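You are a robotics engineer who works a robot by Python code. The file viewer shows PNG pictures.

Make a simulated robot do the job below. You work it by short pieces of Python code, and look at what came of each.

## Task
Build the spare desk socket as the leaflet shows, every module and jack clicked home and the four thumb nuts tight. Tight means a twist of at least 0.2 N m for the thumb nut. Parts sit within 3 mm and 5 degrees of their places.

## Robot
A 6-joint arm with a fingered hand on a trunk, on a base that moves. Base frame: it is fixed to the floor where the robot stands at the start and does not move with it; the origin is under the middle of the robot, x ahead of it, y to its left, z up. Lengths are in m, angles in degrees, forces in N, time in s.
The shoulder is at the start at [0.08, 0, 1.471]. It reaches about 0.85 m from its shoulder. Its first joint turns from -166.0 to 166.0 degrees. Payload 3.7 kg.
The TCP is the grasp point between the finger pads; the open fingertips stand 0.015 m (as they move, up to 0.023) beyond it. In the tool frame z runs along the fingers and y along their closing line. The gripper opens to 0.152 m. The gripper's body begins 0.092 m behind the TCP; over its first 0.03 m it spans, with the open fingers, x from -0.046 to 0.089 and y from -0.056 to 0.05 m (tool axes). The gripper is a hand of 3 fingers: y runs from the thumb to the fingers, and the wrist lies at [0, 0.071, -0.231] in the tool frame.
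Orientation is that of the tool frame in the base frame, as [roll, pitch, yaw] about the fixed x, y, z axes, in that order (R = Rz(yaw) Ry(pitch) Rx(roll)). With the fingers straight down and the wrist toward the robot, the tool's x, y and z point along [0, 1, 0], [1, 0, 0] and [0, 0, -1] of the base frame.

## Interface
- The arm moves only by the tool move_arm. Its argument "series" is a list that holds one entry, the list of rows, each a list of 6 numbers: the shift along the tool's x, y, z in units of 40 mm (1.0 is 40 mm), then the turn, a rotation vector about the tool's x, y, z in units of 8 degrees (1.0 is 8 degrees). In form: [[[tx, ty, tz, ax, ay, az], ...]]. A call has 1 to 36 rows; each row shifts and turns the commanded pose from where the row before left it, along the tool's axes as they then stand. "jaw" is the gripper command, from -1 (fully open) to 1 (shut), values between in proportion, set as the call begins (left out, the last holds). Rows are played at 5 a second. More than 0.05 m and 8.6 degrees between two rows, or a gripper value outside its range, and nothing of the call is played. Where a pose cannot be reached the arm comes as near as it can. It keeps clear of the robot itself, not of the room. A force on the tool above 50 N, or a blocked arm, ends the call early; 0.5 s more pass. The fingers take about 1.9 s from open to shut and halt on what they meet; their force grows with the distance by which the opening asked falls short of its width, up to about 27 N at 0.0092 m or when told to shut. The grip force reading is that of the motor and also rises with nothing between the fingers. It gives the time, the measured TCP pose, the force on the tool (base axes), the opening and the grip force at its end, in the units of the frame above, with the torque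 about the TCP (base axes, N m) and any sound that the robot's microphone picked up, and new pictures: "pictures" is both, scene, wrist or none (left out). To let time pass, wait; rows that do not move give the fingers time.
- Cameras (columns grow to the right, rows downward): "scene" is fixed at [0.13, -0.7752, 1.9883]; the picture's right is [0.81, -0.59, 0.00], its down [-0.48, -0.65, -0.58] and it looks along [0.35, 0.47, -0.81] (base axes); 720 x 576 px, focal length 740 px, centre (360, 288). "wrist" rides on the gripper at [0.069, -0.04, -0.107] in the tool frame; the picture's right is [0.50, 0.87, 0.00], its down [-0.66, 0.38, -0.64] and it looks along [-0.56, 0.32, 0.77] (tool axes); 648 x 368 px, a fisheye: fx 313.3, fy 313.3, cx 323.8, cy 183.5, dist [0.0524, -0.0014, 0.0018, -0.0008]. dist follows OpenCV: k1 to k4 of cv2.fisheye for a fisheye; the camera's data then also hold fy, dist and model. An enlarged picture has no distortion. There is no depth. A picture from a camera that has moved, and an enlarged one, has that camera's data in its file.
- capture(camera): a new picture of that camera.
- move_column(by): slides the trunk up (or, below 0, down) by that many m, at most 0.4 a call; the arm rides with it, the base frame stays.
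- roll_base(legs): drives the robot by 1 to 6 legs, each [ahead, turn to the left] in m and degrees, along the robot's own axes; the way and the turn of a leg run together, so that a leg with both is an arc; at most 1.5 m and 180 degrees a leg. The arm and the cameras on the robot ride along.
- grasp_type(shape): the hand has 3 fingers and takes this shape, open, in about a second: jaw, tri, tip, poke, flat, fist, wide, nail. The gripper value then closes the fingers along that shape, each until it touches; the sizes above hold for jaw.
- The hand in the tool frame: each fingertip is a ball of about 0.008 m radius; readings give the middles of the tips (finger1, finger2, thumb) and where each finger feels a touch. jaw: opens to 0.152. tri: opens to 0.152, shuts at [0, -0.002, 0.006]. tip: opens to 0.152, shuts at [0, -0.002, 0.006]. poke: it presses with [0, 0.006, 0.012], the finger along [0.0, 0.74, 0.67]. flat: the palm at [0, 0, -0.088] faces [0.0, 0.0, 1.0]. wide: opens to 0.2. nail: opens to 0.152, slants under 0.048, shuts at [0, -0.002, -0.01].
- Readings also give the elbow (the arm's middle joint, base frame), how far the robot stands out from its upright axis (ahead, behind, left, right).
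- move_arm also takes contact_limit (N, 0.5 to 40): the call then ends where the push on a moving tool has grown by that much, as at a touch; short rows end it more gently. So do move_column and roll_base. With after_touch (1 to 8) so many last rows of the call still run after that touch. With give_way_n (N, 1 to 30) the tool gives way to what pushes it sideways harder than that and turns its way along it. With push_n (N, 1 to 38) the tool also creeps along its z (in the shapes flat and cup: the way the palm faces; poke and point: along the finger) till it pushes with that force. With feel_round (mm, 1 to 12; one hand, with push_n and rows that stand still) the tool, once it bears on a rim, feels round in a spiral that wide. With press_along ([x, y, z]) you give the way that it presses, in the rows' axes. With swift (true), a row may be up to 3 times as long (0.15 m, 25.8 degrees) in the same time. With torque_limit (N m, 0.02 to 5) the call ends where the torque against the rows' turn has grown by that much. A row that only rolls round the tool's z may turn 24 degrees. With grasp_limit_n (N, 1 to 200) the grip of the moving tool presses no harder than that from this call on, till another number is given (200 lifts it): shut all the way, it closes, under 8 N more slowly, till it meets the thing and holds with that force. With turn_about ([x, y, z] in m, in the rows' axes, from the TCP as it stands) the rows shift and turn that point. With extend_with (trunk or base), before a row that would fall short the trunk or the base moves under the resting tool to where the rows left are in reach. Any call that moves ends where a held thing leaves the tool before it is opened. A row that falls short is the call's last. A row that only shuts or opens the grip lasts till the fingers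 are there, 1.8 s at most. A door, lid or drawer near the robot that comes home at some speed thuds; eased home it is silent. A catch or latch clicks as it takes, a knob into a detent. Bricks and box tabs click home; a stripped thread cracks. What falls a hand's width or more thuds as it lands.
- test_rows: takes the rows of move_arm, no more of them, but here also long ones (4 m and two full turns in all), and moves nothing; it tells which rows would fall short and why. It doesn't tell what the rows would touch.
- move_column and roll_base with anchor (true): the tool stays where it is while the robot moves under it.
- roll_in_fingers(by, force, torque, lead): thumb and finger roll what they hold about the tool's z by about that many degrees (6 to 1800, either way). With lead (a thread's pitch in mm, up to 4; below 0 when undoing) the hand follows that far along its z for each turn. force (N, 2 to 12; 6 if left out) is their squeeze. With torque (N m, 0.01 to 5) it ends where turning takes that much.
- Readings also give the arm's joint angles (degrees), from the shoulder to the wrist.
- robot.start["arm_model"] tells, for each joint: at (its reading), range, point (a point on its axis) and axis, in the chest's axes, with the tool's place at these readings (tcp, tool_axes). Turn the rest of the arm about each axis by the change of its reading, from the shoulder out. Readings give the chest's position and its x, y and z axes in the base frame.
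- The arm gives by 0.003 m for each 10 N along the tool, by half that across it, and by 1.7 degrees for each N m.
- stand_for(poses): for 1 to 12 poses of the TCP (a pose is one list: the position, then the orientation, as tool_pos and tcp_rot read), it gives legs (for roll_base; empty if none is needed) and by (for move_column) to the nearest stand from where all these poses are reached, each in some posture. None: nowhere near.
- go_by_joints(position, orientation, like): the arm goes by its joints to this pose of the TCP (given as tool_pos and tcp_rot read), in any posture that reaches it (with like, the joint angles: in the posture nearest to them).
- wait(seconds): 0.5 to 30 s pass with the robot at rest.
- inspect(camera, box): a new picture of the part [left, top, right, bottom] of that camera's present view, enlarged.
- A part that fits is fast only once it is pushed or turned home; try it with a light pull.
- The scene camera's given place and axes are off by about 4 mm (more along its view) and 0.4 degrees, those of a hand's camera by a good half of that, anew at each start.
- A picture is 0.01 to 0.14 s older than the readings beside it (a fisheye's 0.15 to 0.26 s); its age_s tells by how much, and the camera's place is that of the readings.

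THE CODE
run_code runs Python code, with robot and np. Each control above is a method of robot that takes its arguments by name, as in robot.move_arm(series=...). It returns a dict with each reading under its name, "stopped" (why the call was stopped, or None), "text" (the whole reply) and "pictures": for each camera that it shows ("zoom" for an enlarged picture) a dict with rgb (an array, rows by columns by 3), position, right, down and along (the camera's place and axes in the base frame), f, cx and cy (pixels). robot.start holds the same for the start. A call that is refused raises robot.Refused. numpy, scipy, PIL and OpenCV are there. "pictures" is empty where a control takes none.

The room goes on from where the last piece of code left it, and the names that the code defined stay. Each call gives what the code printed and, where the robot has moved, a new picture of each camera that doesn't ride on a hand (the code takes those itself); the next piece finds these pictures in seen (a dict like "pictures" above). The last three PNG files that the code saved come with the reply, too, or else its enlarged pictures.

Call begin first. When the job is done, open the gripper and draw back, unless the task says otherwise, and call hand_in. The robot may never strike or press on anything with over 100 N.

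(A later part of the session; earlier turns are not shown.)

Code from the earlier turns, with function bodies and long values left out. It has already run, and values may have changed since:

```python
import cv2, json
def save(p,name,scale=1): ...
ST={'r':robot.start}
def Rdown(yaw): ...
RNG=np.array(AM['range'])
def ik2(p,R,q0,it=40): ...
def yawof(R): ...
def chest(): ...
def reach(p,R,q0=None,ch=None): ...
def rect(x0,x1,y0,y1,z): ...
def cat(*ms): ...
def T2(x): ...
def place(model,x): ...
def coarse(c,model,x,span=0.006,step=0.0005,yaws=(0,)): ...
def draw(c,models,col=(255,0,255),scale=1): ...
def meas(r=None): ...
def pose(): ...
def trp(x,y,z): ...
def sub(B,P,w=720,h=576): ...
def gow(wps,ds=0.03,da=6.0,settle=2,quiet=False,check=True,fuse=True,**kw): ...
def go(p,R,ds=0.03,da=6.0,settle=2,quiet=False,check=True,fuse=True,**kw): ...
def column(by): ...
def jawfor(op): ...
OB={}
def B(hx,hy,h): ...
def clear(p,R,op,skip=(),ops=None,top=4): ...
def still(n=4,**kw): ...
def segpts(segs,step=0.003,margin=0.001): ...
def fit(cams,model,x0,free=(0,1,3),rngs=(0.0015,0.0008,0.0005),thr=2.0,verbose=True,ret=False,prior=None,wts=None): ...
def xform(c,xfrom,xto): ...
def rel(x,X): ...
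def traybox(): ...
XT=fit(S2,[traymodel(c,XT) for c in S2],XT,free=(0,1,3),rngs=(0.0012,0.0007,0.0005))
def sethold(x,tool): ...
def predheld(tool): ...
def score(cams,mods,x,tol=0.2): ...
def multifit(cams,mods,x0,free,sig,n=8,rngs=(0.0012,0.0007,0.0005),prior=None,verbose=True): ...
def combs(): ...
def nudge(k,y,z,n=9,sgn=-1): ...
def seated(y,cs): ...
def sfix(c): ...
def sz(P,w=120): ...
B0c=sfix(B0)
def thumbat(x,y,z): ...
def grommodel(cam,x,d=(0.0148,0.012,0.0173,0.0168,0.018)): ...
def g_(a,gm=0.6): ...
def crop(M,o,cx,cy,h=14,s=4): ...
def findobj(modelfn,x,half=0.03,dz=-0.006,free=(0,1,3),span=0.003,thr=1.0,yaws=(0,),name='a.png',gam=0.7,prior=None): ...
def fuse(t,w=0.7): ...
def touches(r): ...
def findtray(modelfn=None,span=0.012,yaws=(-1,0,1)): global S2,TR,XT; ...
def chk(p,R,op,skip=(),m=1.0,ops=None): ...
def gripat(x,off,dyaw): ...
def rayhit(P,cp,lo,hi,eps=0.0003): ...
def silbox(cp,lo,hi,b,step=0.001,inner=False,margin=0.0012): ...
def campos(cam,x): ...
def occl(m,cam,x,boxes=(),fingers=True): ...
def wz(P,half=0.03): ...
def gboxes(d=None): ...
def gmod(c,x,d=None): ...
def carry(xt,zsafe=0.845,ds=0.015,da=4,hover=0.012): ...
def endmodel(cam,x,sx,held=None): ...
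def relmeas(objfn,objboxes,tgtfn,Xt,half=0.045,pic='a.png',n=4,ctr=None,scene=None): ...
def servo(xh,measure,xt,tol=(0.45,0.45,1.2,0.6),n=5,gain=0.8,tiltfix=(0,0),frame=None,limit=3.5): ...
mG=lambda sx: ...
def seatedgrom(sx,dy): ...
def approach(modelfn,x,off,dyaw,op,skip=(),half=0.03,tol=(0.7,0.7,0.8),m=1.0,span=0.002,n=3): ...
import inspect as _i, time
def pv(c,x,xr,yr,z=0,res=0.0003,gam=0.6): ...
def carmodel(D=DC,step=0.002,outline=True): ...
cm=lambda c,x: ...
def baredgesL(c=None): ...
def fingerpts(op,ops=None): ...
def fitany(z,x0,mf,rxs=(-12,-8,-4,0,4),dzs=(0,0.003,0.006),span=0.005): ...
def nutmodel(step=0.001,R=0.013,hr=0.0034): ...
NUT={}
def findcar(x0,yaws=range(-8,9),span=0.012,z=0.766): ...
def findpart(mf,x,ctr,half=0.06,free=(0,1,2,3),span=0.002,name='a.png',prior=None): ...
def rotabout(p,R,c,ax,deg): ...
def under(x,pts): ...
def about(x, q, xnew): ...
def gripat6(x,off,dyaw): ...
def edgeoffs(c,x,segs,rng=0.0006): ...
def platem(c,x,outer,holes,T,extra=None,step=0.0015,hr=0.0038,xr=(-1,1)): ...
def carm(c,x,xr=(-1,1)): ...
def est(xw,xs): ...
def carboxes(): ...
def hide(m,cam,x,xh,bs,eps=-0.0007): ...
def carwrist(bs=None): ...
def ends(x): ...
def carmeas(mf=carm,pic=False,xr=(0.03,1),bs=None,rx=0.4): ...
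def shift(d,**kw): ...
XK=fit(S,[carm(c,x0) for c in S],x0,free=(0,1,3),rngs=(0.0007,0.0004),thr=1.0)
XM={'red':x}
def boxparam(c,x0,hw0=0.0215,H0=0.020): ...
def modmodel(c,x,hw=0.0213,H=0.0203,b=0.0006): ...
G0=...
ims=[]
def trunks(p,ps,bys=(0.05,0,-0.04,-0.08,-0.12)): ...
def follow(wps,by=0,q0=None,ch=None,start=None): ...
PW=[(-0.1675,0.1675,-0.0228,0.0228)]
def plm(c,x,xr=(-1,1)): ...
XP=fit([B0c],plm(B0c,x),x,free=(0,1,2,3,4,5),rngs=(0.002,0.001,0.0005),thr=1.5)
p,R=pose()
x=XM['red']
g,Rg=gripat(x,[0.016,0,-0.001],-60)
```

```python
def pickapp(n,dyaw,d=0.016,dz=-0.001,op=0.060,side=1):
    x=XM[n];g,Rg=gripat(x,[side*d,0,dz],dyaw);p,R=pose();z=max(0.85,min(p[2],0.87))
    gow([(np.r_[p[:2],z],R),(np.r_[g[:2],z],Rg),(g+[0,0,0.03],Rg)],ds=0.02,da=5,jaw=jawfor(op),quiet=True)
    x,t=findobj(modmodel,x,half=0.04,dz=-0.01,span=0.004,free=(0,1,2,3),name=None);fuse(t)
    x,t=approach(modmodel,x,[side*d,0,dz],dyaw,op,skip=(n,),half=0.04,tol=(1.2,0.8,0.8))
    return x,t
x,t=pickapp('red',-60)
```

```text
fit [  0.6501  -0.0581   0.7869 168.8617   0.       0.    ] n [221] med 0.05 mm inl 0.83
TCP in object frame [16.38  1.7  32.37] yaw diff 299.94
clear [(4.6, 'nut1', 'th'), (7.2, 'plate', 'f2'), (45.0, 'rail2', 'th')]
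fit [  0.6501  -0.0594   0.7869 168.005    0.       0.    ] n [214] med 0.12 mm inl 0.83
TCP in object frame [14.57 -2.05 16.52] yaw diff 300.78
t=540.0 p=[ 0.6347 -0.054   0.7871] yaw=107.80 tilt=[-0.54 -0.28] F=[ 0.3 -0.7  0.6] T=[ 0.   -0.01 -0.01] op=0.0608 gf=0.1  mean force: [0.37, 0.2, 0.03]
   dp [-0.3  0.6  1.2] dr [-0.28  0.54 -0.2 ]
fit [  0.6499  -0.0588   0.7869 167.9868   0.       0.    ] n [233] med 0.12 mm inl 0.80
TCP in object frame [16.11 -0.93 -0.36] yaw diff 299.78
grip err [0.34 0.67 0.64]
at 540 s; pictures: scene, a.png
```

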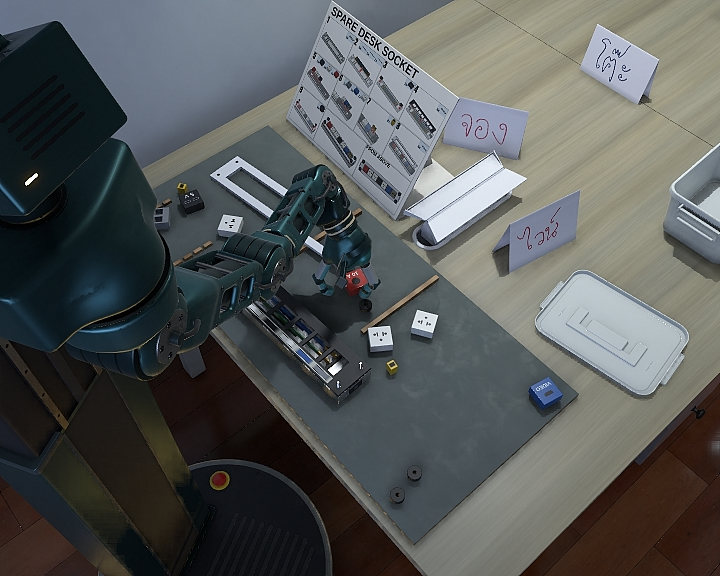

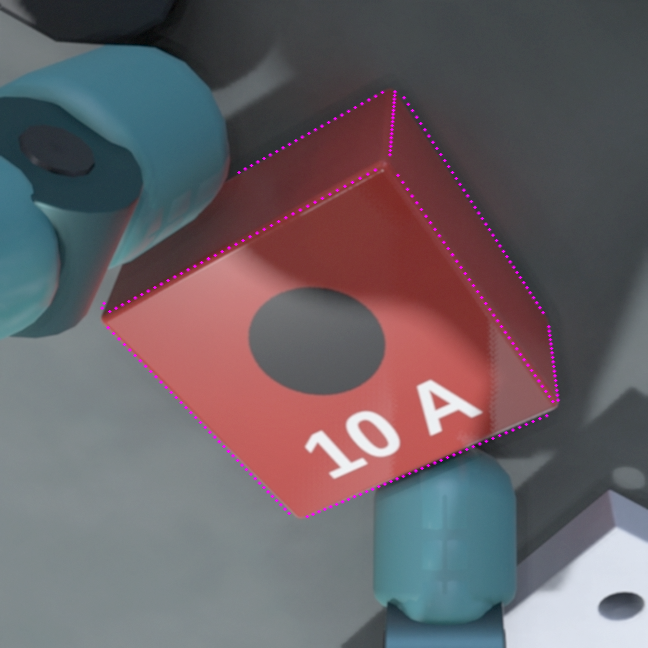

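```python
z=wz(x[:3]-[0,0,0.01],0.04);s0=sub(B0c,x[:3],300,300)
for z0 in (0.785,0.787):
    xx=np.r_[x,0.0213,0.020];ry=(xx[:3]-z['position']);xx[:3]+=ry*(z0-xx[2])/ry[2]
    xa=fit([z],[boxparam(z,xx[:6])],xx,free=(0,1,2,3,7),thr=1.0,rngs=(0.001,0.0006,0.0004))
    xb=np.r_[XM['red'],0.0213,0.020];ry=(xb[:3]-s0['position']);xb[:3]+=ry*(z0-xb[2])/ry[2]
    xb=fit([s0],[boxparam(s0,xb[:6])],xb,free=(0,1,3,6,7),thr=1.0,rngs=(0.001,0.0006,0.0004))
save(draw(dict(z,rgb=g_(z['rgb'],0.7)),place(boxparam(z,xa[:6])(xa),xa[:6]),scale=1.5),'a.png')
```

```text
fit [  0.6514  -0.0575   0.7849 168.7221   0.       0.       0.0213   0.0221] n [223] med 0.03 mm inl 0.95
fit [  0.6513  -0.0576   0.785  168.7349   0.       0.       0.0213   0.0208] n [285] med 0.06 mm inl 0.97
fit [  0.6512  -0.0576   0.7851 168.7719   0.       0.       0.0213   0.0218] n [228] med 0.03 mm inl 0.85
fit [  0.6504  -0.0588   0.787  168.7351   0.       0.       0.0213   0.0207] n [285] med 0.06 mm inl 0.97
at 540 s; pictures: a.png
```

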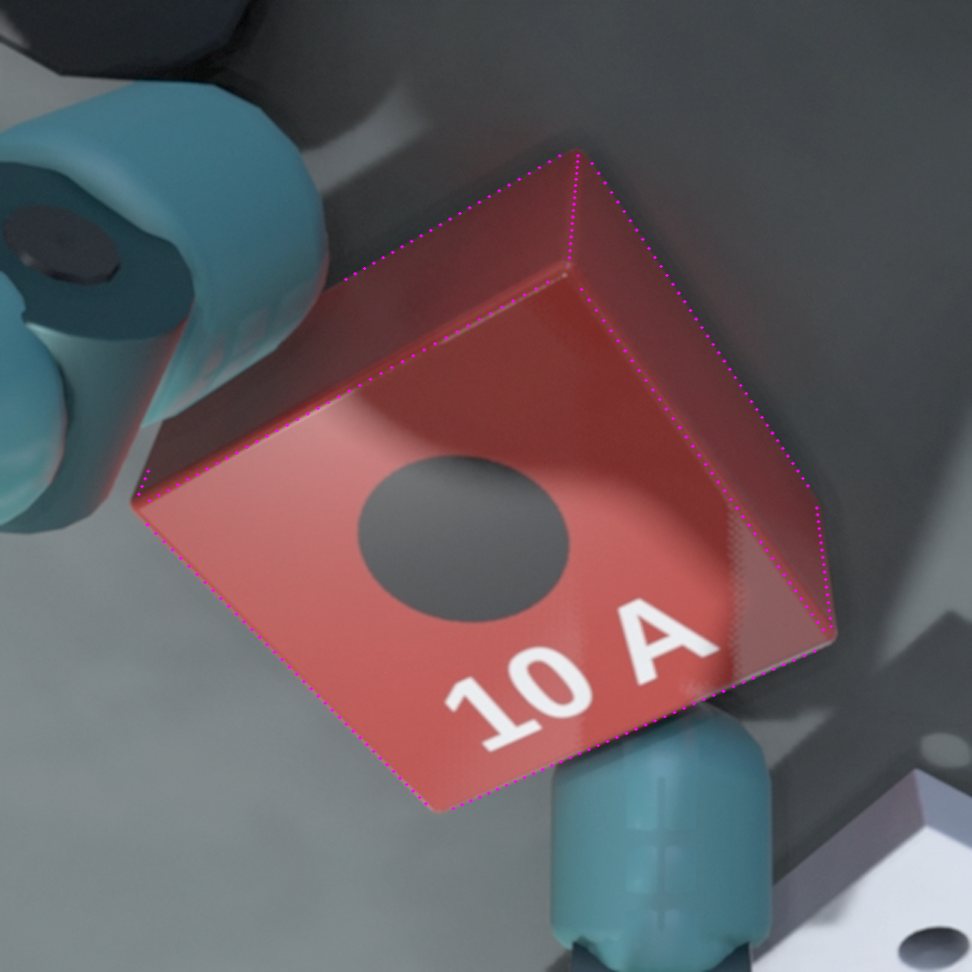

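```python
def modmodel(c,x,hw=0.0213,H=0.0214,b=0.0007):
    cp=campos(c,x);m=silbox(cp,(-hw,-hw,-H),(hw,hw,0),b,step=0.001,inner=True,margin=0.002)
    return occl(m,c,x)
for n in XM:
    xx=XM[n].copy();ry=(xx[:3]-B0c['position']);xx[:3]+=ry*(0.7857-xx[2])/ry[2];s0=sub(B0c,xx[:3],300,300)
    XM[n]=fit([s0],modmodel(s0,xx),xx,thr=1.0,rngs=(0.0007,0.0005),verbose=False);OB[n]=(XM[n][:4].copy(),B(0.0215,0.0215,0.026))
x=xa[:6].copy();fuse(z['tool'],1.0)
g,Rg=gripat(x,[0.016,0,-0.0008],-60);r=go(g,Rg,ds=0.002,settle=3,contact_limit=3,fuse=False)
def modgrip(x,F=7,lift=0.008):
    r=still(7,jaw=jawfor(0.036),grasp_limit_n=F);print(r['fingertips'])
    x,t=findobj(modmodel,x,half=0.04,dz=-0.01,span=0.003,free=(0,1,2,3),name=None);sethold(x,t);fuse(t,1.0)
    p,R=pose();r=go(p+[0,0,lift],R,ds=0.002,settle=3,fuse=False)
    x,t=findobj(modmodel,predheld(meas()),half=0.04,dz=-0.01,span=0.001,free=(0,1,2,3,4,5),prior=(1,1,1,1,2,2));sethold(x,t)
    return x
x=modgrip(x)
```

```text
t=541.2 p=[ 0.6346 -0.0526  0.7843] yaw=109.00 tilt=[0.22 0.29] F=[-0.5 -0.7 -0.7] T=[ 0.02  0.01 -0.01] op=0.0608 gf=0.0  mean force: [-0.2, 0.11, -0.13]
   dp [-1.5  0.4  0. ] dr [ 0.29 -0.22  0.23]
t=543.2 p=[ 0.6347 -0.0526  0.7842] yaw=109.00 tilt=[0.22 0.29] F=[0.3 0.6 0.2] T=[ 0.04 -0.02 -0.02] op=0.0461 gf=6.9  mean force: [-0.02, -0.15, 0.03] | touch: [-, [-0.0245, 0.0109, 0.0064], [-0.0021, -0.0269, 0.0059]]
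   dp [-1.4  0.4 -0.1] dr [ 0.29 -0.22  0.23]
[[0.018, 0.0116, 0.0032], [-0.027, 0.0161, 0.0059], [0.0003, -0.0318, 0.0055]]
fit [  0.6493  -0.0557   0.785  167.9959   0.       0.    ] n [225] med 0.06 mm inl 0.79
TCP in object frame [14.2  -0.16 -1.79] yaw diff 301.03
t=544.7 p=[ 0.6354 -0.0522  0.7924] yaw=109.00 tilt=[0.12 0.25] F=[-1.   0.5 -0.3] T=[-0.01 -0.01 -0.02] op=0.0461 gf=6.9  mean force: [-0.35, -0.35, -0.02] | touch: [-, [-0.0243, 0.0109, 0.0056], [-0.003, -0.0267, 0.0058]]
   dp [-0.1  0.4  1.2] dr [ 0.04  0.12 -0.03]
fit [  0.649   -0.0558   0.7945 167.6569   0.974    0.786 ] n [225] med 0.05 mm inl 0.92
TCP in object frame [13.88  0.03 -1.76] yaw diff 301.37
at 545 s; pictures: scene, a.png
```

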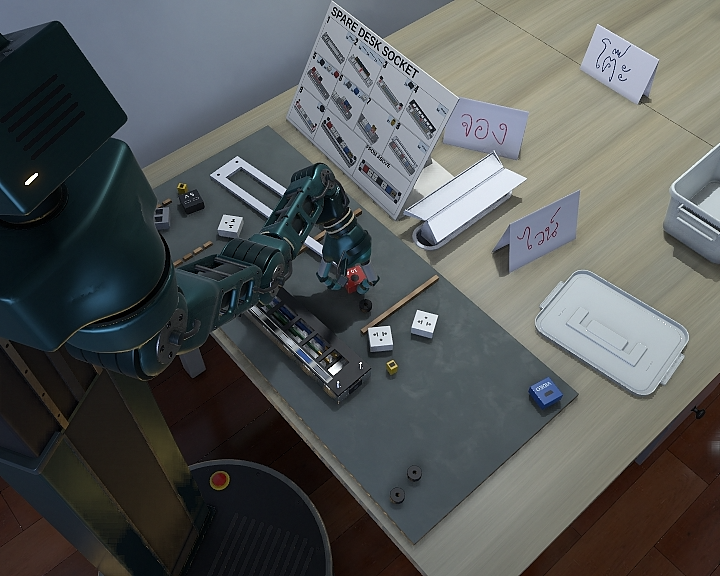

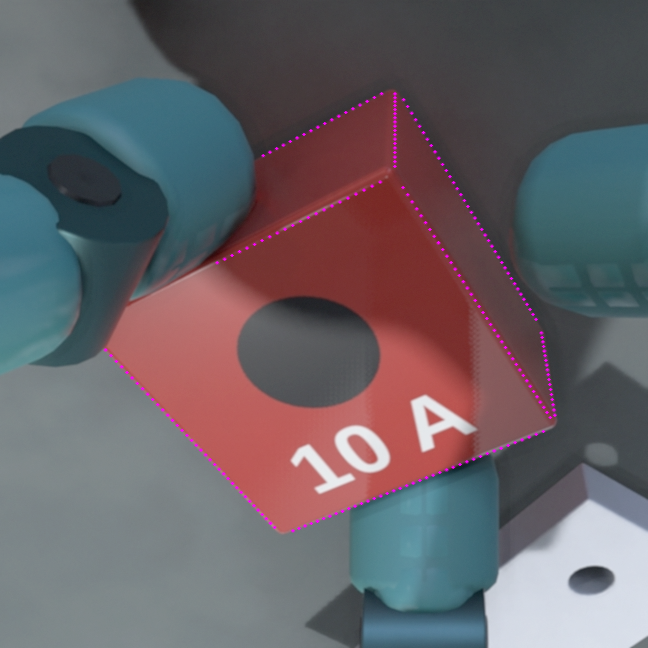

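```python
def inK(x,y,z,dyaw=0):
    o,R=T2(XK);return np.r_[o+R@[x,y,z],XK[3]+dyaw,0,0]
PLACED=[]
def placedboxes(): return [(((i-3)*0.048-0.0215,-0.0215,0),((i-3)*0.048+0.0215,0.0215,0.0215)) for i in PLACED]
MB=[((-0.0215,-0.0215,-0.026),(0.0215,0.0215,0))]
def Kmodel(c,X,held=None,i=None,rng=0.075):
    x0=(i-3)*0.048;m=carm(c,X,(x0-rng,x0+rng));cp=campos(c,X)
    ms=[m]
    # colour patches on the strip
    for k in range(7):
        if abs(k-i)<=1: ms.append(segpts(rect((k-3)*0.048-0.0185,(k-3)*0.048+0.0185,-0.0372,-0.0268,0.0004),0.0015))
    m=cat(*ms[:1])
    m=occl(m,c,X,[(np.array(lo)-0.0007,np.array(hi)+0.0007) for lo,hi in placedboxes()]+[((sx*.1855-.004,sy*.028-.004,0.0005),(sx*.1855+.004,sy*.028+.004,.016)) for sx in (-1,1) for sy in (-1,1)])
    if held is not None: m=hide(m,c,X,held[0],held[1],eps=-0.001)
    return m
def modrel(i,pic='a.png',objfn=None):
    objfn=objfn or modmodel
    xh=predheld(meas());c=wz(xh[:3]+[0,0,-0.022],0.06);xh=predheld(c['tool'])
    xh=fit([c],objfn(c,xh),xh,free=(0,1,2,3,4,5),rngs=(0.0007,0.0005),thr=1.0,prior=(.5,.5,.3,.7,.7,.7),verbose=False);sethold(xh,c['tool'])
    m=Kmodel(c,XK,(xh,MB),i);x0=(i-3)*0.048;m=(m[0]-[x0,0,0],m[1]);Xw=inK(x0,0,0)
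    x=coarse(c,m,Xw,0.004,0.0003)
    x=multifit([c],[m],x,(0,1,2,3,4,5),(.4,.4,.6,.15,.1,.1),n=3,rngs=(0.0009,0.0006,0.0004),prior=(2,2,0.7,.3,.15,.15))
    if pic: save(draw(dict(c,rgb=g_(c['rgb'],0.7)),[place(objfn(c,xh),xh),place(m,x)]),pic,1.3)
    c2=xform(c,x,Xw);xh=predheld(c2['tool']);p,R=rel(xh,Xw)
    foot=T2(Xw)[1].T@(xh[:3]+T2(xh)[1]@[0,0,-0.026]-Xw[:3])
    print('held in window frame',np.round(p*1000,2),'foot',np.round(foot*1000,2),'yaw %.2f'%((xh[3]-Xw[3]+180)%360-180),'tilt',np.round(xh[4:],2))
    return xh
r=carry(inK(-0.144,0,0.029),zsafe=0.855,hover=0.008)
xh=modrel(0)
```

```text
t=554.2 p=[0.4683 0.08   0.8286] yaw=-141.30 tilt=[ 0.14 -0.02] F=[-0.4 -0.3 -0.3] T=[0.01 0.01 0.03] op=0.0459 gf=6.9  mean force: [0.15, 0.12, -0.33] | touch: [-, [-0.0246, 0.0109, 0.0059], [-0.0023, -0.0271, 0.006]]
   dp [-0.6  1.  -0.8] dr [-0.02 -0.14  0.03]
fit [  0.4654   0.0933   0.7947 -82.6153   0.2822  -0.1366] n [193] med 0.03 mm inl 0.94
held in window frame [-0.16  0.73 35.93] foot [-0.48  1.06  9.94] yaw 0.41 tilt [0.72 0.7 ]
at 554 s; pictures: scene, a.png
```

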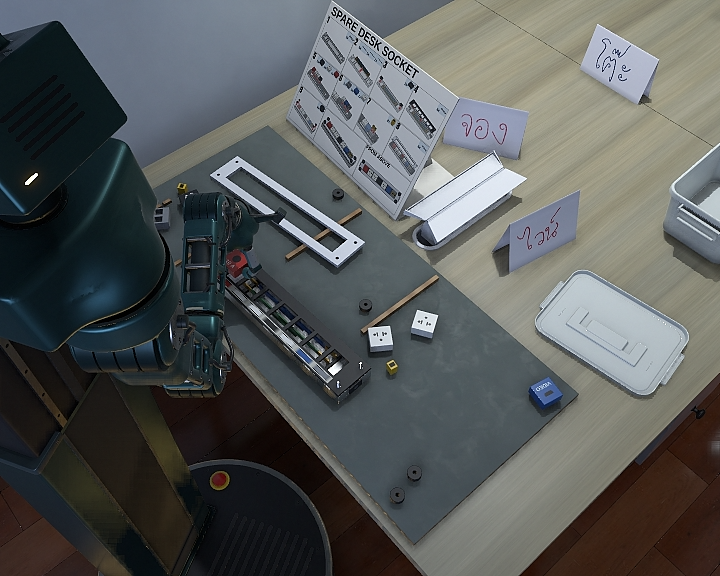

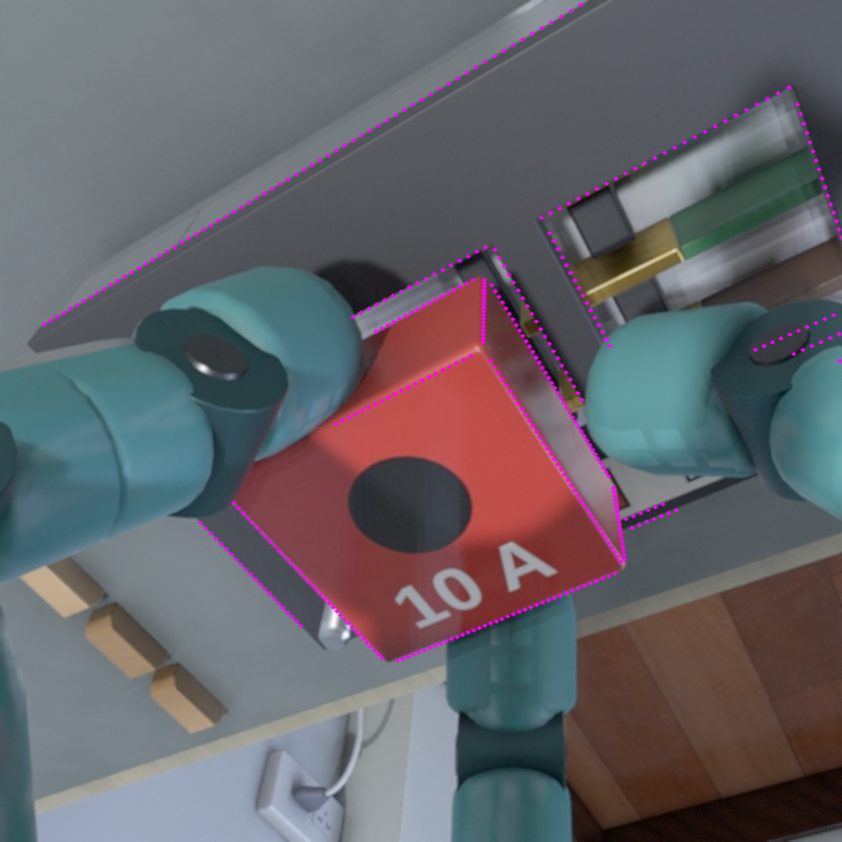

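```python
xh=servo(xh,lambda:modrel(0),inK(-0.144,0,0.029),tol=(0.5,0.5,1.5,0.6),tiltfix=(0.6,0.6),frame=XK)
r=shift([0,0,-9.5],ds=0.001,contact_limit=3.5,quiet=False)
xh=modrel(0)
```

```text
fit [  0.4671   0.094    0.7941 -82.7547   0.036    0.245 ] n [239] med 0.03 mm inl 0.93
held in window frame [-0.36 -0.55 29.6 ] foot [-0.48 -0.27  3.6 ] yaw 0.21 tilt [0.63 0.25]
fit [  0.4671   0.094    0.7942 -82.6421   0.066    0.2829] n [240] med 0.03 mm inl 0.93
held in window frame [-0.32 -0.6  29.42] foot [-0.5  -0.32  3.43] yaw 0.30 tilt [0.62 0.38]
fit [  0.4668   0.0936   0.7943 -82.6697   0.0308   0.1974] n [221] med 0.04 mm inl 0.99
held in window frame [ 0.73  0.35 28.17] foot [0.71 0.59 2.17] yaw -0.30 tilt [0.51 0.06]
fit [  0.4662   0.0946   0.7939 -82.6381   0.1203   0.2166] n [225] med 0.04 mm inl 0.92
held in window frame [ 0.49  0.56 29.64] foot [0.67 0.76 3.65] yaw -0.53 tilt [ 0.44 -0.39]
fit [  0.4662   0.0944   0.7944 -82.7042   0.0215   0.2469] n [239] med 0.04 mm inl 0.99
held in window frame [-0.29  0.02 29.1 ] foot [-0.28  0.25  3.1 ] yaw -0.06 tilt [ 0.52 -0.03]
servo err [-0.29  0.02  0.1  -0.06]
t=565.4 p=[0.4679 0.0798 0.8127] yaw=-141.50 tilt=[-0.42 -0.59] F=[-0.8  0.  -0.4] T=[-0.01  0.01 -0.01] op=0.0459 gf=7.1  mean force: [0.12, 0.07, -0.66] | touch: [-, [-0.0238, 0.0105, 0.0058], [-0.003, -0.0271, 0.005]]
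   dp [-0.1 -0.   0.8] dr [-0.11  0.13 -0.21]
fit [  0.4664   0.0941   0.7941 -82.706    0.0562   0.1889] n [226] med 0.05 mm inl 1.00
held in window frame [ 0.09  0.09 21.12] foot [ 0.21  0.17 -4.88] yaw -0.32 tilt [ 0.18 -0.28]
at 565 s; pictures: scene, a.png
```

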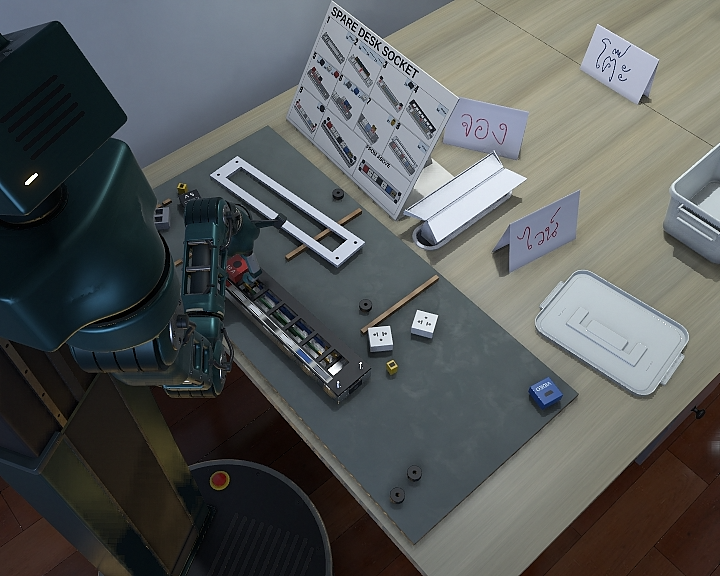

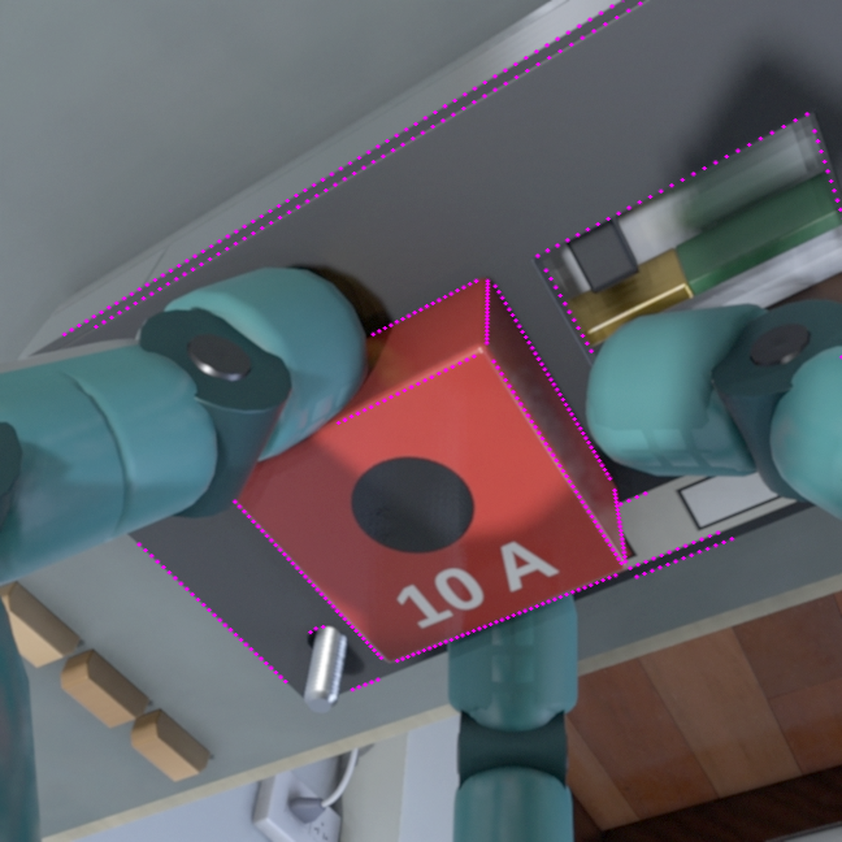

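```python
r=shift([0,0,-4],ds=0.0007,contact_limit=4,quiet=False);print(r['text'][:300])
xh=modrel(0)
```

```text
t=566.9 p=[0.4689 0.0797 0.8128] yaw=-141.50 tilt=[-0.42 -0.59] F=[-0.2  0.6  0.7] T=[0.03 0.01 0.01] op=0.0456 gf=7.0 STOP:stopped in row 5: the force on the tool changed by as much as was asked; the commanded pose now lies on the row's line, as far along as the tool got touch: [-, [-0.0243, 0.0107, 0.0053], [-0.0028, -0.0273, 0.0051]] | heard: snap | stopped in row 5: the force on the tool changed by as much as was asked; the commanded pose now lies on the row's line, as far along as the tool got
   (resync) dp [ 0.9 -0.1  4.9]
clock: 566.9
tool_pos: [0.4689, 0.0797, 0.8128]
tcp_rot: [179.3, -0.2, -51.5]
ft_force: [-0.2, 0.6, 0.7]
ft_torque: [0.03, 0.01, 0.01]
opening: 0.0456
grip_force: 7.0
shape: tip
fingertips: [[0.0182, 0.0103, 0.0027], [-0.027, 0.0161, 0.0059], [0.0003, -0.0318, 0.0055]]
touch: [-, [-0.0243, 0.0107, 0
fit [  0.467    0.0935   0.7945 -82.6539   0.0736   0.1849] n [247] med 0.04 mm inl 0.99
held in window frame [-0.02 -0.1  20.07] foot [ 0.09 -0.69 -5.93] yaw -0.04 tilt [-1.29 -0.24]
at 567 s; pictures: scene, a.png
```

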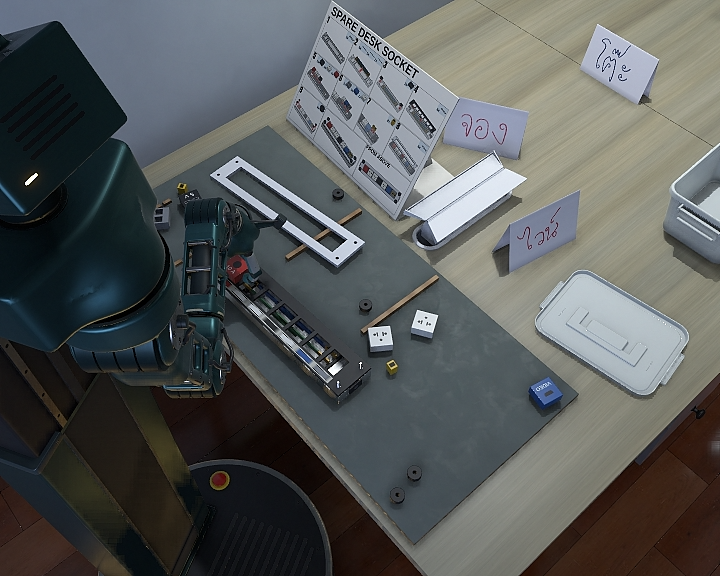

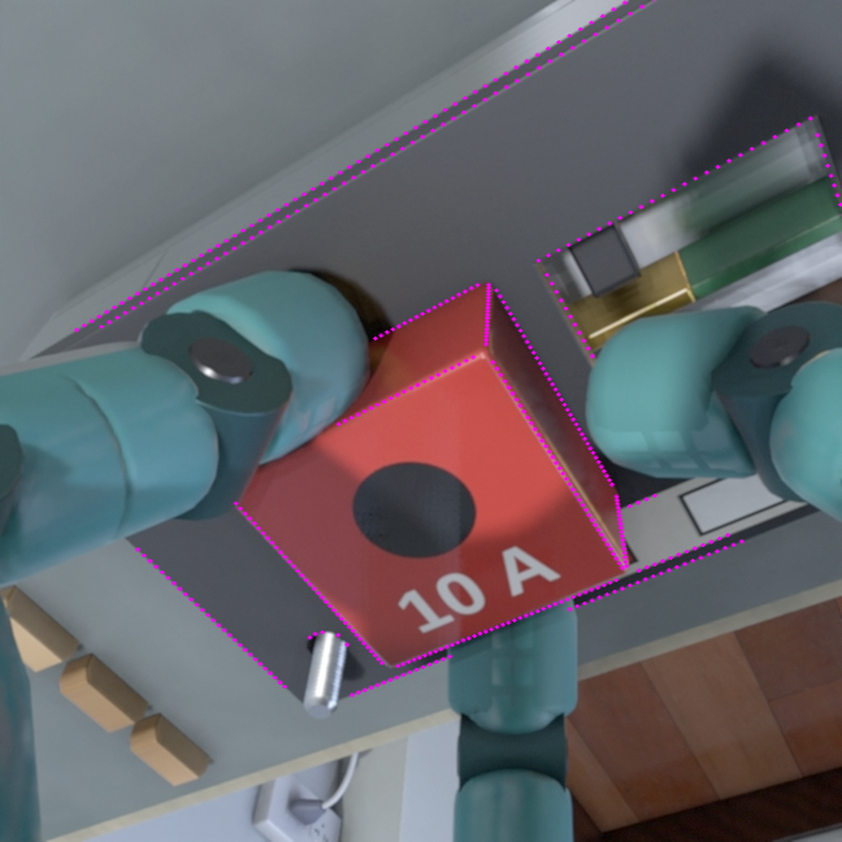

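```python
r=still(6,push_n=5)
xh=modrel(0,pic=None)
p,R=pose();r=go(p+[0,0,0.001],R,settle=1,quiet=True)
r=still(5,jaw=jawfor(0.060))
r=shift([0,0,25],ds=0.005,contact_limit=3,settle=2,quiet=False)
PLACED.append(0);OB['red']=(inK(-0.144,0,0.020)[:4],B(0.0215,0.0215,0.02))
def seatedmod(i,pic='a.png',objfn=None):
    objfn=objfn or modmodel;x0=(i-3)*0.048;Xw=inK(x0,0,0);xm=inK(x0,0,0.020)
    c=wz(Xw[:3]+[0,0,0.005],0.06);m=Kmodel(c,XK,None,i);m=(m[0]-[x0,0,0],m[1])
    x=coarse(c,m,Xw,0.004,0.0003);x=multifit([c],[m],x,(0,1,2,3,4,5),(.4,.4,.6,.15,.1,.1),n=3,rngs=(0.0009,0.0006,0.0004),prior=(2,2,0.7,.3,.15,.15))
    c=xform(c,x,Xw);mm=objfn(c,xm);k=mm[0][:,2]>-0.017;mm=(mm[0][k],mm[1][k])
    xf=fit([c],mm,xm,free=(0,1,2,3),rngs=(0.0007,0.0004),thr=1.0,verbose=False)
    print('seated',np.round(rel(xf,Xw)[0]*1000,2),round((xf[3]-Xw[3]+180)%360-180,2))
    if pic: save(draw(dict(c,rgb=g_(c['rgb'],0.7)),[place(mm,xf)]),pic,1.3)
seatedmod(0)
```

```text
t=568.6 p=[0.468 0.081 0.813] yaw=-141.50 tilt=[-0.25 -0.33] F=[ 0.2 -0.6  4.5] T=[ 0.06 -0.04 -0.01] op=0.0467 gf=6.3  mean force: [-0.05, -0.28, 3.45] | touch: [-, [-0.0246, 0.0108, 0.0054], [-0.0026, -0.0262, 0.0062]]
   (resync) dp [-0.9  1.3  0.2]
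fit [  0.4664   0.095    0.7947 -82.7095   0.0122   0.0639] n [231] med 0.04 mm inl 0.94
held in window frame [-0.   -0.23 19.75] foot [ 0.07 -1.01 -6.23] yaw 0.03 tilt [-1.72 -0.16]
t=571.9 p=[0.4682 0.0813 0.8129] yaw=-141.50 tilt=[-0.33 -0.39] F=[0.3 0.6 0.1] T=[0.   0.01 0.01] op=0.0608 gf=0.1  mean force: [0.01, -0.25, 0.34]
   dp [ 0.2  0.3 -1.1] dr [-0.06  0.08 -0.  ]
t=573.5 p=[0.4685 0.0792 0.8347] yaw=-141.50 tilt=[-0.33 -0.39] F=[-0.7  0.6  0. ] T=[-0.01 -0.01 -0.03] op=0.0608 gf=0.1  mean force: [-0.07, -0.59, 0.21]
   dp [ 0.5 -1.8 -4.3] dr [-0.06  0.08 -0.  ]
fit [  0.4664   0.0933   0.7937 -82.7566   0.12     0.24  ] n [285] med 0.04 mm inl 0.99
seated [ 0.09 -0.24 20.67] -0.03
at 574 s; pictures: scene, a.png
```

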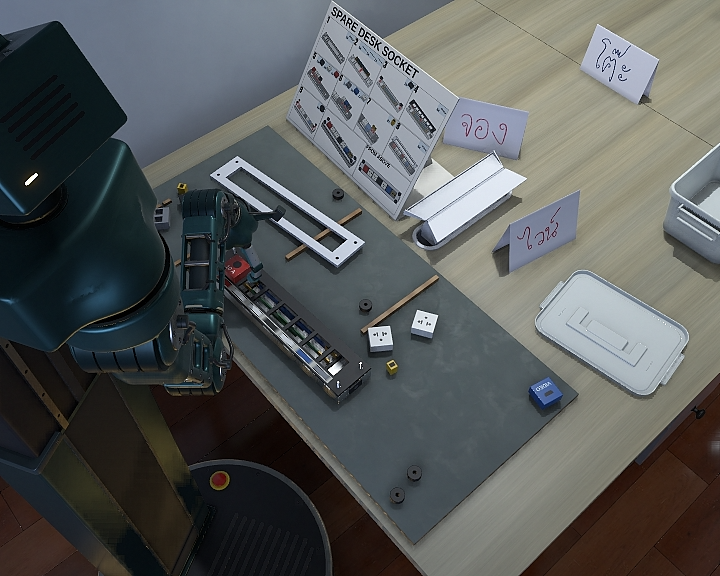

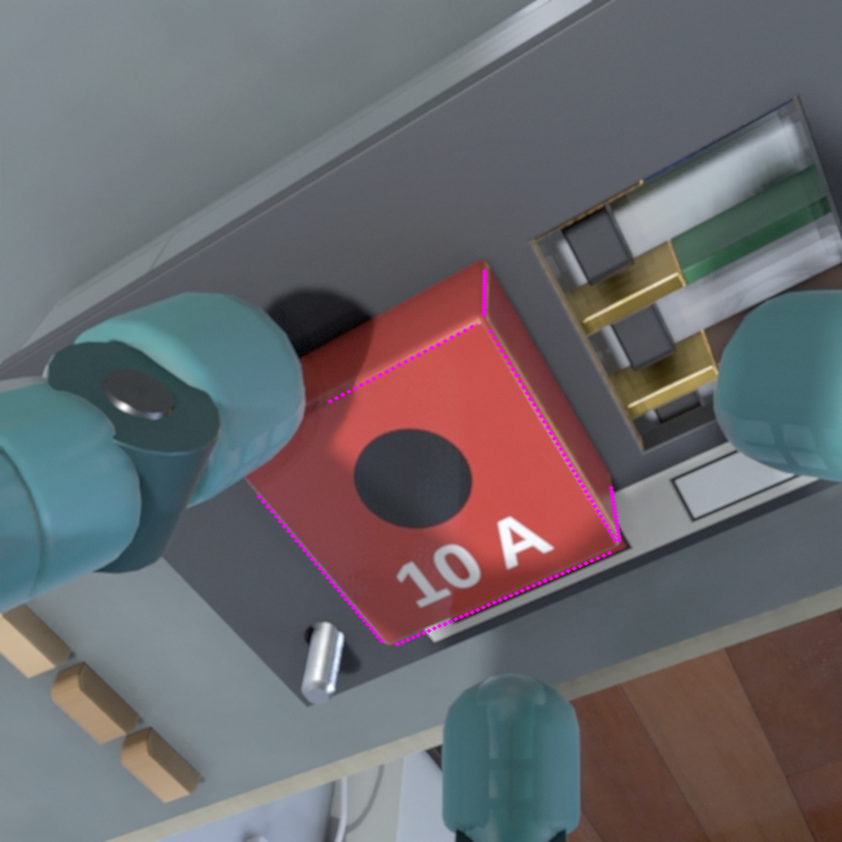

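```python
def modmodel(c,x,hw=0.0213,H=0.0207,b=0.0007):
    cp=campos(c,x);m=silbox(cp,(-hw,-hw,-H),(hw,hw,0),b,step=0.001,inner=True,margin=0.002)
    return occl(m,c,x)
c,A=chest();print(c,A[:,0],ST['r']['robot x, y, heading']);print(RNG)
am=robot.start['arm_model'];print(am['joints'][0] if 'joints' in am else am)
t0=time.time()
RT={}
I3=np.eye(3)
for dz in (-0.62,-0.58,-0.54,-0.50,-0.46,-0.42):
    q00=np.array([-30,23,0,79,-34,-82,-121.]);row=[]
    for rr in np.arange(0.26,0.66,0.02):
        p=np.array([0.08+rr,0,dz]);q,e=ik2(p,Rdown(130),q00,it=80);res=[]
        if e<0.5 and q[3]>20:
            q00=q.copy()
            for sg in (-1,1):
                qq=q.copy();last=130
                for rl in range(130+sg*4,(-10 if sg<0 else 185),sg*4):
                    qq,e=ik2(p,Rdown(rl),qq)
                    if e>0.5 or qq[3]<22 or abs(qq[6])>168: break
                    last=rl
                res.append(last)
        RT[(round(rr,2),dz)]=res;row.append('%.2f:%s'%(rr,'-'.join(map(str,res))))
    print(dz,' '.join(row))
print(time.time()-t0)
```

```text
[ 0.1449 -0.2075  1.3152] [ 0.5636 -0.826   0.    ] [0.1445, -0.2071, -55.9]
[[-164.  164.]
 [ -66.  124.]
 [   0.    0.]
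 [   2.  147.]
 [-164.  164.]
 [-115.   55.]
 [-172.  172.]]
{'at': [-2.86, 7.59, 0.0, 65.68, 2.0, -113.21, 2.98], 'range': [[-164.0, 164.0], [-66.0, 124.0], [0.0, 0.0], [2.0, 147.0], [-164.0, 164.0], [-115.0, 55.0], [-172.0, 172.0]], 'point': [[0.08, 0.0, 0.0983], [0.08, 0.0, 0.0001], [0.0935, 0.0007, -0.1014], [0.1597, 0.004, -0.3336], [0.2297, 0.0075, -0.3913], [0.3999, 0.016, -0.4426], [0.3549, 0.016, -0.4962]], 'axis': [[0.0, 0.0, -1.0], [0.0499, -0.9988, 0.0], [0.0, 0.0, 0.0], [0.0499, -0.9988, 0.0], [0.9564, 0.0478, -0.288], [0.0399, -0.9986, -0.0334], [-0.6427, -0.0001, -0.7661]], 'slides': [False, False, False, False, False, False, False], 'tcp': [0.3292, 0.016, -0.6731], 'tool_axes': [[-0.0001, 1.0, 0.0], [1.0, 0.0001, 0.0001], [0.0001, 0.0, -1.0]]}
-0.62 0.26:58-170 0.28:54-170 0.30:50-170 0.32:46-170 0.34:34-170 0.36:-6-170 0.38:-6-170 0.40:30-170 0.42:58-170 0.44:78-170 0.46:94-170 0.48:110-170 0.50:126-170 0.52: 0.54: 0.56: 0.58: 0.60: 0.62: 0.64:
-0.58 0.26:74-170 0.28:70-170 0.30:70-170 0.32:66-170 0.34:62-170 0.36:58-170 0.38:50-170 0.40:38-170 0.42:-6-170 0.44:46-170 0.46:66-170 0.48:86-170 0.50:102-170 0.52:118-170 0.54: 0.56: 0.58: 0.60: 0.62: 0.64:
-0.54 0.26:86-170 0.28:82-170 0.30:82-170 0.32:78-170 0.34:78-170 0.36:74-170 0.38:70-170 0.40:66-170 0.42:58-170 0.44:46-170 0.46:34-170 0.48:62-170 0.50:78-170 0.52:94-170 0.54:110-170 0.56:130-170 0.58: 0.60: 0.62: 0.64:
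-0.5 0.26:98-170 0.28:94-170 0.30:94-170 0.32:90-170 0.34:90-166 0.36:86-166 0.38:82-166 0.40:82-166 0.42:78-166 0.44:70-166 0.46:62-170 0.48:34-170 0.50:58-170 0.52:78-170 0.54:94-170 0.56:110-170 0.58:126-170 0.60: 0.62: 0.64:
-0.46 0.26:106-166 0.28:106-166 0.30:102-166 0.32:102-166 0.34:98-166 0.36:98-166 0.38:94-166 0.40:90-166 0.42:90-166 0.44:86-166 0.46:78-166 0.48:74-166 0.50:58-166 0.52:62-166 0.54:78-166 0.56:94-170 0.58:110-170 0.60:130-170 0.62: 0.64:
-0.42 0.26:118-166 0.28:118-166 0.30:114-166 0.32:114-166 0.34:110-166 0.36:110-166 0.38:106-166 0.40:102-166 0.42:98-166 0.44:94-166 0.46:90-166 0.48:86-166 0.50:78-166 0.52:66-166 0.54:66-166 0.56:82-166 0.58:98-166 0.60:114-170 0.62: 0.64:
9.06285285949707
at 574 s; pictures: none, as the robot has not moved
```

```python
for n in ('w1','w2','w3','black','blue','grey'):
    print(n,np.round(XM[n][:4],4))
    for d in (0.016,0.010):
        g,Rg=gripat(XM[n],[d,0,-0.001],180);print('  ',d,clear(g,Rg,0.058,skip=(n,))[:3])
```

```text
w1 [  0.6101  -0.1946   0.7857 -30.2768]
   0.016 [(2.2, 'rail2', 'f2'), (4.3, 'w2', 'th'), (17.1, 'jack1', 'f1')]
   0.01 [(0.4, 'rail2', 'f2'), (7.2, 'w2', 'th'), (17.2, 'tray', 'f1')]
w2 [  0.6998  -0.219    0.7857 126.0485]
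   0.016 [(16.6, 'rail2', 'th'), (20.3, 'w1', 'th'), (43.3, 'nut1', 'th')]
   0.01 [(21.1, 'rail2', 'th'), (21.6, 'w1', 'th'), (48.3, 'nut1', 'th')]
w3 [  0.525    0.2184   0.7857 222.4506]
   0.016 [(16.0, 'tray', 'th'), (38.4, 'plate', 'f2'), (41.5, 'red', 'th')]
   0.01 [(19.3, 'tray', 'th'), (33.9, 'plate', 'f2'), (39.0, 'black', 'f1')]
black [  0.4923   0.3304   0.7857 171.8682]
   0.016 [(-8.7, 'grey', 'th'), (40.5, 'w3', 'f2'), (58.6, 'plate', 'f1')]
   0.01 [(-7.1, 'grey', 'th'), (36.7, 'w3', 'f2'), (53.4, 'plate', 'f1')]
blue [  0.7821  -0.4658   0.7857 172.5338]
   0.016 [(192.8, 'nut3', 'th'), (193.3, 'w2', 'f1'), (213.8, 'jack1', 'th')]
   0.01 [(197.2, 'w2', 'f1'), (198.6, 'nut3', 'th'), (217.4, 'jack1', 'th')]
grey [ 0.4126  0.3282  0.7857 60.0321]
   0.016 [(19.7, 'black', 'f1'), (79.4, 'w3', 'f1'), (117.7, 'plate', 'th')]
   0.01 [(24.2, 'black', 'f1'), (77.8, 'w3', 'f1'), (120.6, 'plate', 'th')]
at 574 s; pictures: none, as the robot has not moved
```

```python
r=shift([0,0,20],ds=0.01);column(0.105)
g=gripat(XM['w1'],[0.016,0,0.001],180)[0];k=inK(-0.08,0,0.02)[:3]
print(yawof(pose()[1]))
st=(pose()[0],yawof(pose()[1])%360)
print(follow([(np.r_[g[:2],0.86],150),(g,150),(np.r_[g[:2],0.845],150),(np.r_[k[:2],0.845],97.3),(k,97.3)],start=st))
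p,R=pose();go(p+[0.03,-0.06,-0.10],Rdown(200),quiet=True,settle=0)
x,t=pickapp('w1',180,dz=0.001,op=0.058)
```

```text
t=576.4 p=[0.4679 0.0812 0.9586] yaw=-141.50 tilt=[-0.35 -0.53] F=[-0.7 -0.1  0.1] T=[0.   0.03 0.  ] op=0.0607 gf=0.1  
-141.5020944674101
[(0.0, [-72, 15, 80, -30, -68, -129]), (0.0, [-72, 18, 59, -35, -53, -119]), (0.0, [-72, 16, 76, -31, -65, -128]), (0.0, [-109, 32, 49, -28, -110, -47]), (0.0, [-109, 36, 34, -27, -100, -42])]
fit [  0.6105  -0.1946   0.7856 -30.0202   0.       0.    ] n [227] med 0.04 mm inl 0.88
TCP in object frame [13.85  1.04 31.33] yaw diff 179.93
clear [(3.7, 'rail2', 'f2'), (4.3, 'w2', 'th'), (17.8, 'jack1', 'f1')]
fit [  0.6104  -0.195    0.7856 -30.2866   0.       0.    ] n [219] med 0.14 mm inl 0.86
TCP in object frame [15.03  0.29 19.61] yaw diff 180.20
t=584.7 p=[ 0.6231 -0.2008  0.7867] yaw=149.60 tilt=[ 0. -0.] F=[ 0.1 -0.9  0.3] T=[ 0.03 -0.02  0.01] op=0.0565 gf=0.0  mean force: [-0.5, -0.47, 0.23]
   dp [-0.5  0.7  0.1] dr [-0.   -0.   -0.11]
fit [  0.609   -0.1944   0.7856 -30.3937   0.       0.    ] n [225] med 0.15 mm inl 0.82
TCP in object frame [15.31  1.24  0.94] yaw diff 180.00
grip err [ 0.58  0.24 -0.06]
at 585 s; pictures: scene, a.png
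```

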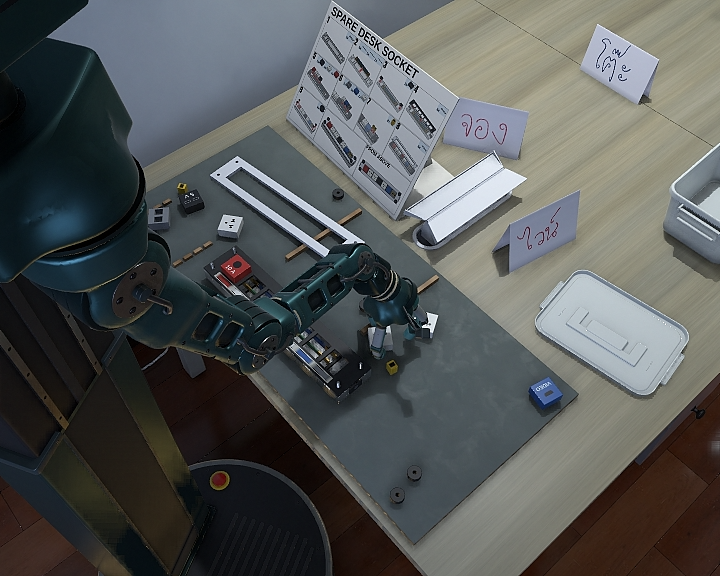

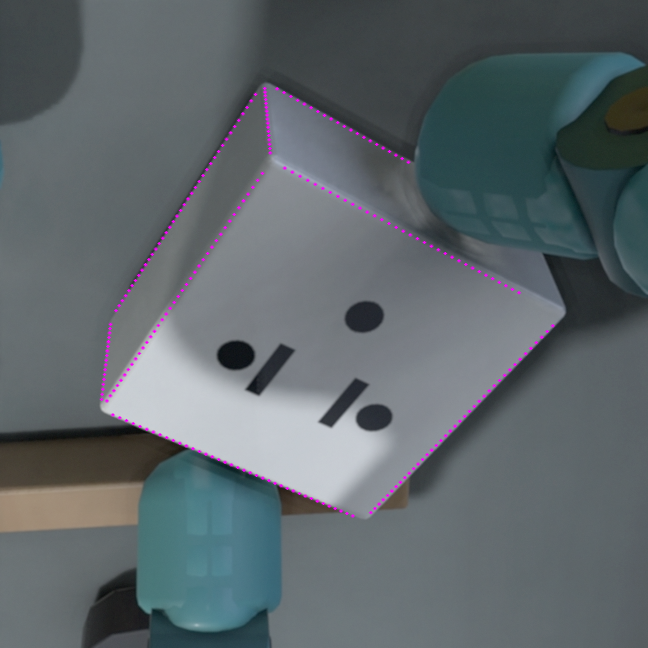

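```python
x=modgrip(x);OB.pop('w1')
r=carry(inK(-0.096,0,0.029),zsafe=0.846,hover=0.014)
xh=modrel(1)
```

```text
t=591.1 p=[ 0.6231 -0.2007  0.7866] yaw=149.60 tilt=[ 0. -0.] F=[ 0.4  0.3 -0.4] T=[ 0.   -0.01  0.01] op=0.0436 gf=7.8  mean force: [-0.02, 0.08, -0.24] | touch: [[0.0219, 0.0159, 0.0055], [-0.0209, 0.0149, 0.0059], -]
   dp [0.3 0.3 0. ] dr [ 0.06  0.01 -0.  ]
[[0.0278, 0.0156, 0.0055], [-0.0266, 0.0158, 0.0057], [0.0004, -0.0221, 0.0027]]
fit [  0.6112  -0.1947   0.7872 -29.6201   0.       0.    ] n [222] med 0.08 mm inl 0.99
TCP in object frame [13.24  0.34 -0.73] yaw diff 179.22
t=592.9 p=[ 0.625  -0.2018  0.7936] yaw=149.60 tilt=[ 0. -0.] F=[-0.3  0.2  0.4] T=[ 0.03 -0.01 -0.02] op=0.0436 gf=6.9  mean force: [0.2, 0.06, -0.59] | touch: [[0.0224, 0.0163, 0.0063], [-0.0211, 0.0152, 0.0062], -]
   dp [ 2.1 -0.9 -0.8] dr [0.07 0.01 0.  ]
fit [  0.6128  -0.1956   0.7943 -29.7043   0.4569  -0.1005] n [225] med 0.05 mm inl 0.95
TCP in object frame [13.25  0.37 -0.72] yaw diff 179.33
t=599.7 p=[0.4742 0.0336 0.8376] yaw=96.60 tilt=[-0.11  0.09] F=[-0.6  0.   0.4] T=[0.01 0.04 0.  ] op=0.0434 gf=7.0  mean force: [0.07, 0.0, -0.29] | touch: [[0.0213, 0.0156, 0.0056], [-0.0205, 0.0151, 0.0064], -]
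   dp [-1.1  1.5  1. ] dr [ 0.09  0.11 -0.03]
fit [  0.472    0.0454   0.7948 -82.6185   0.1703  -0.1544] n [312] med 0.06 mm inl 0.97
held in window frame [ 0.15  0.63 42.64] foot [-0.02  0.72 16.65] yaw 0.27 tilt [0.19 0.37]
at 600 s; pictures: scene, a.png
```

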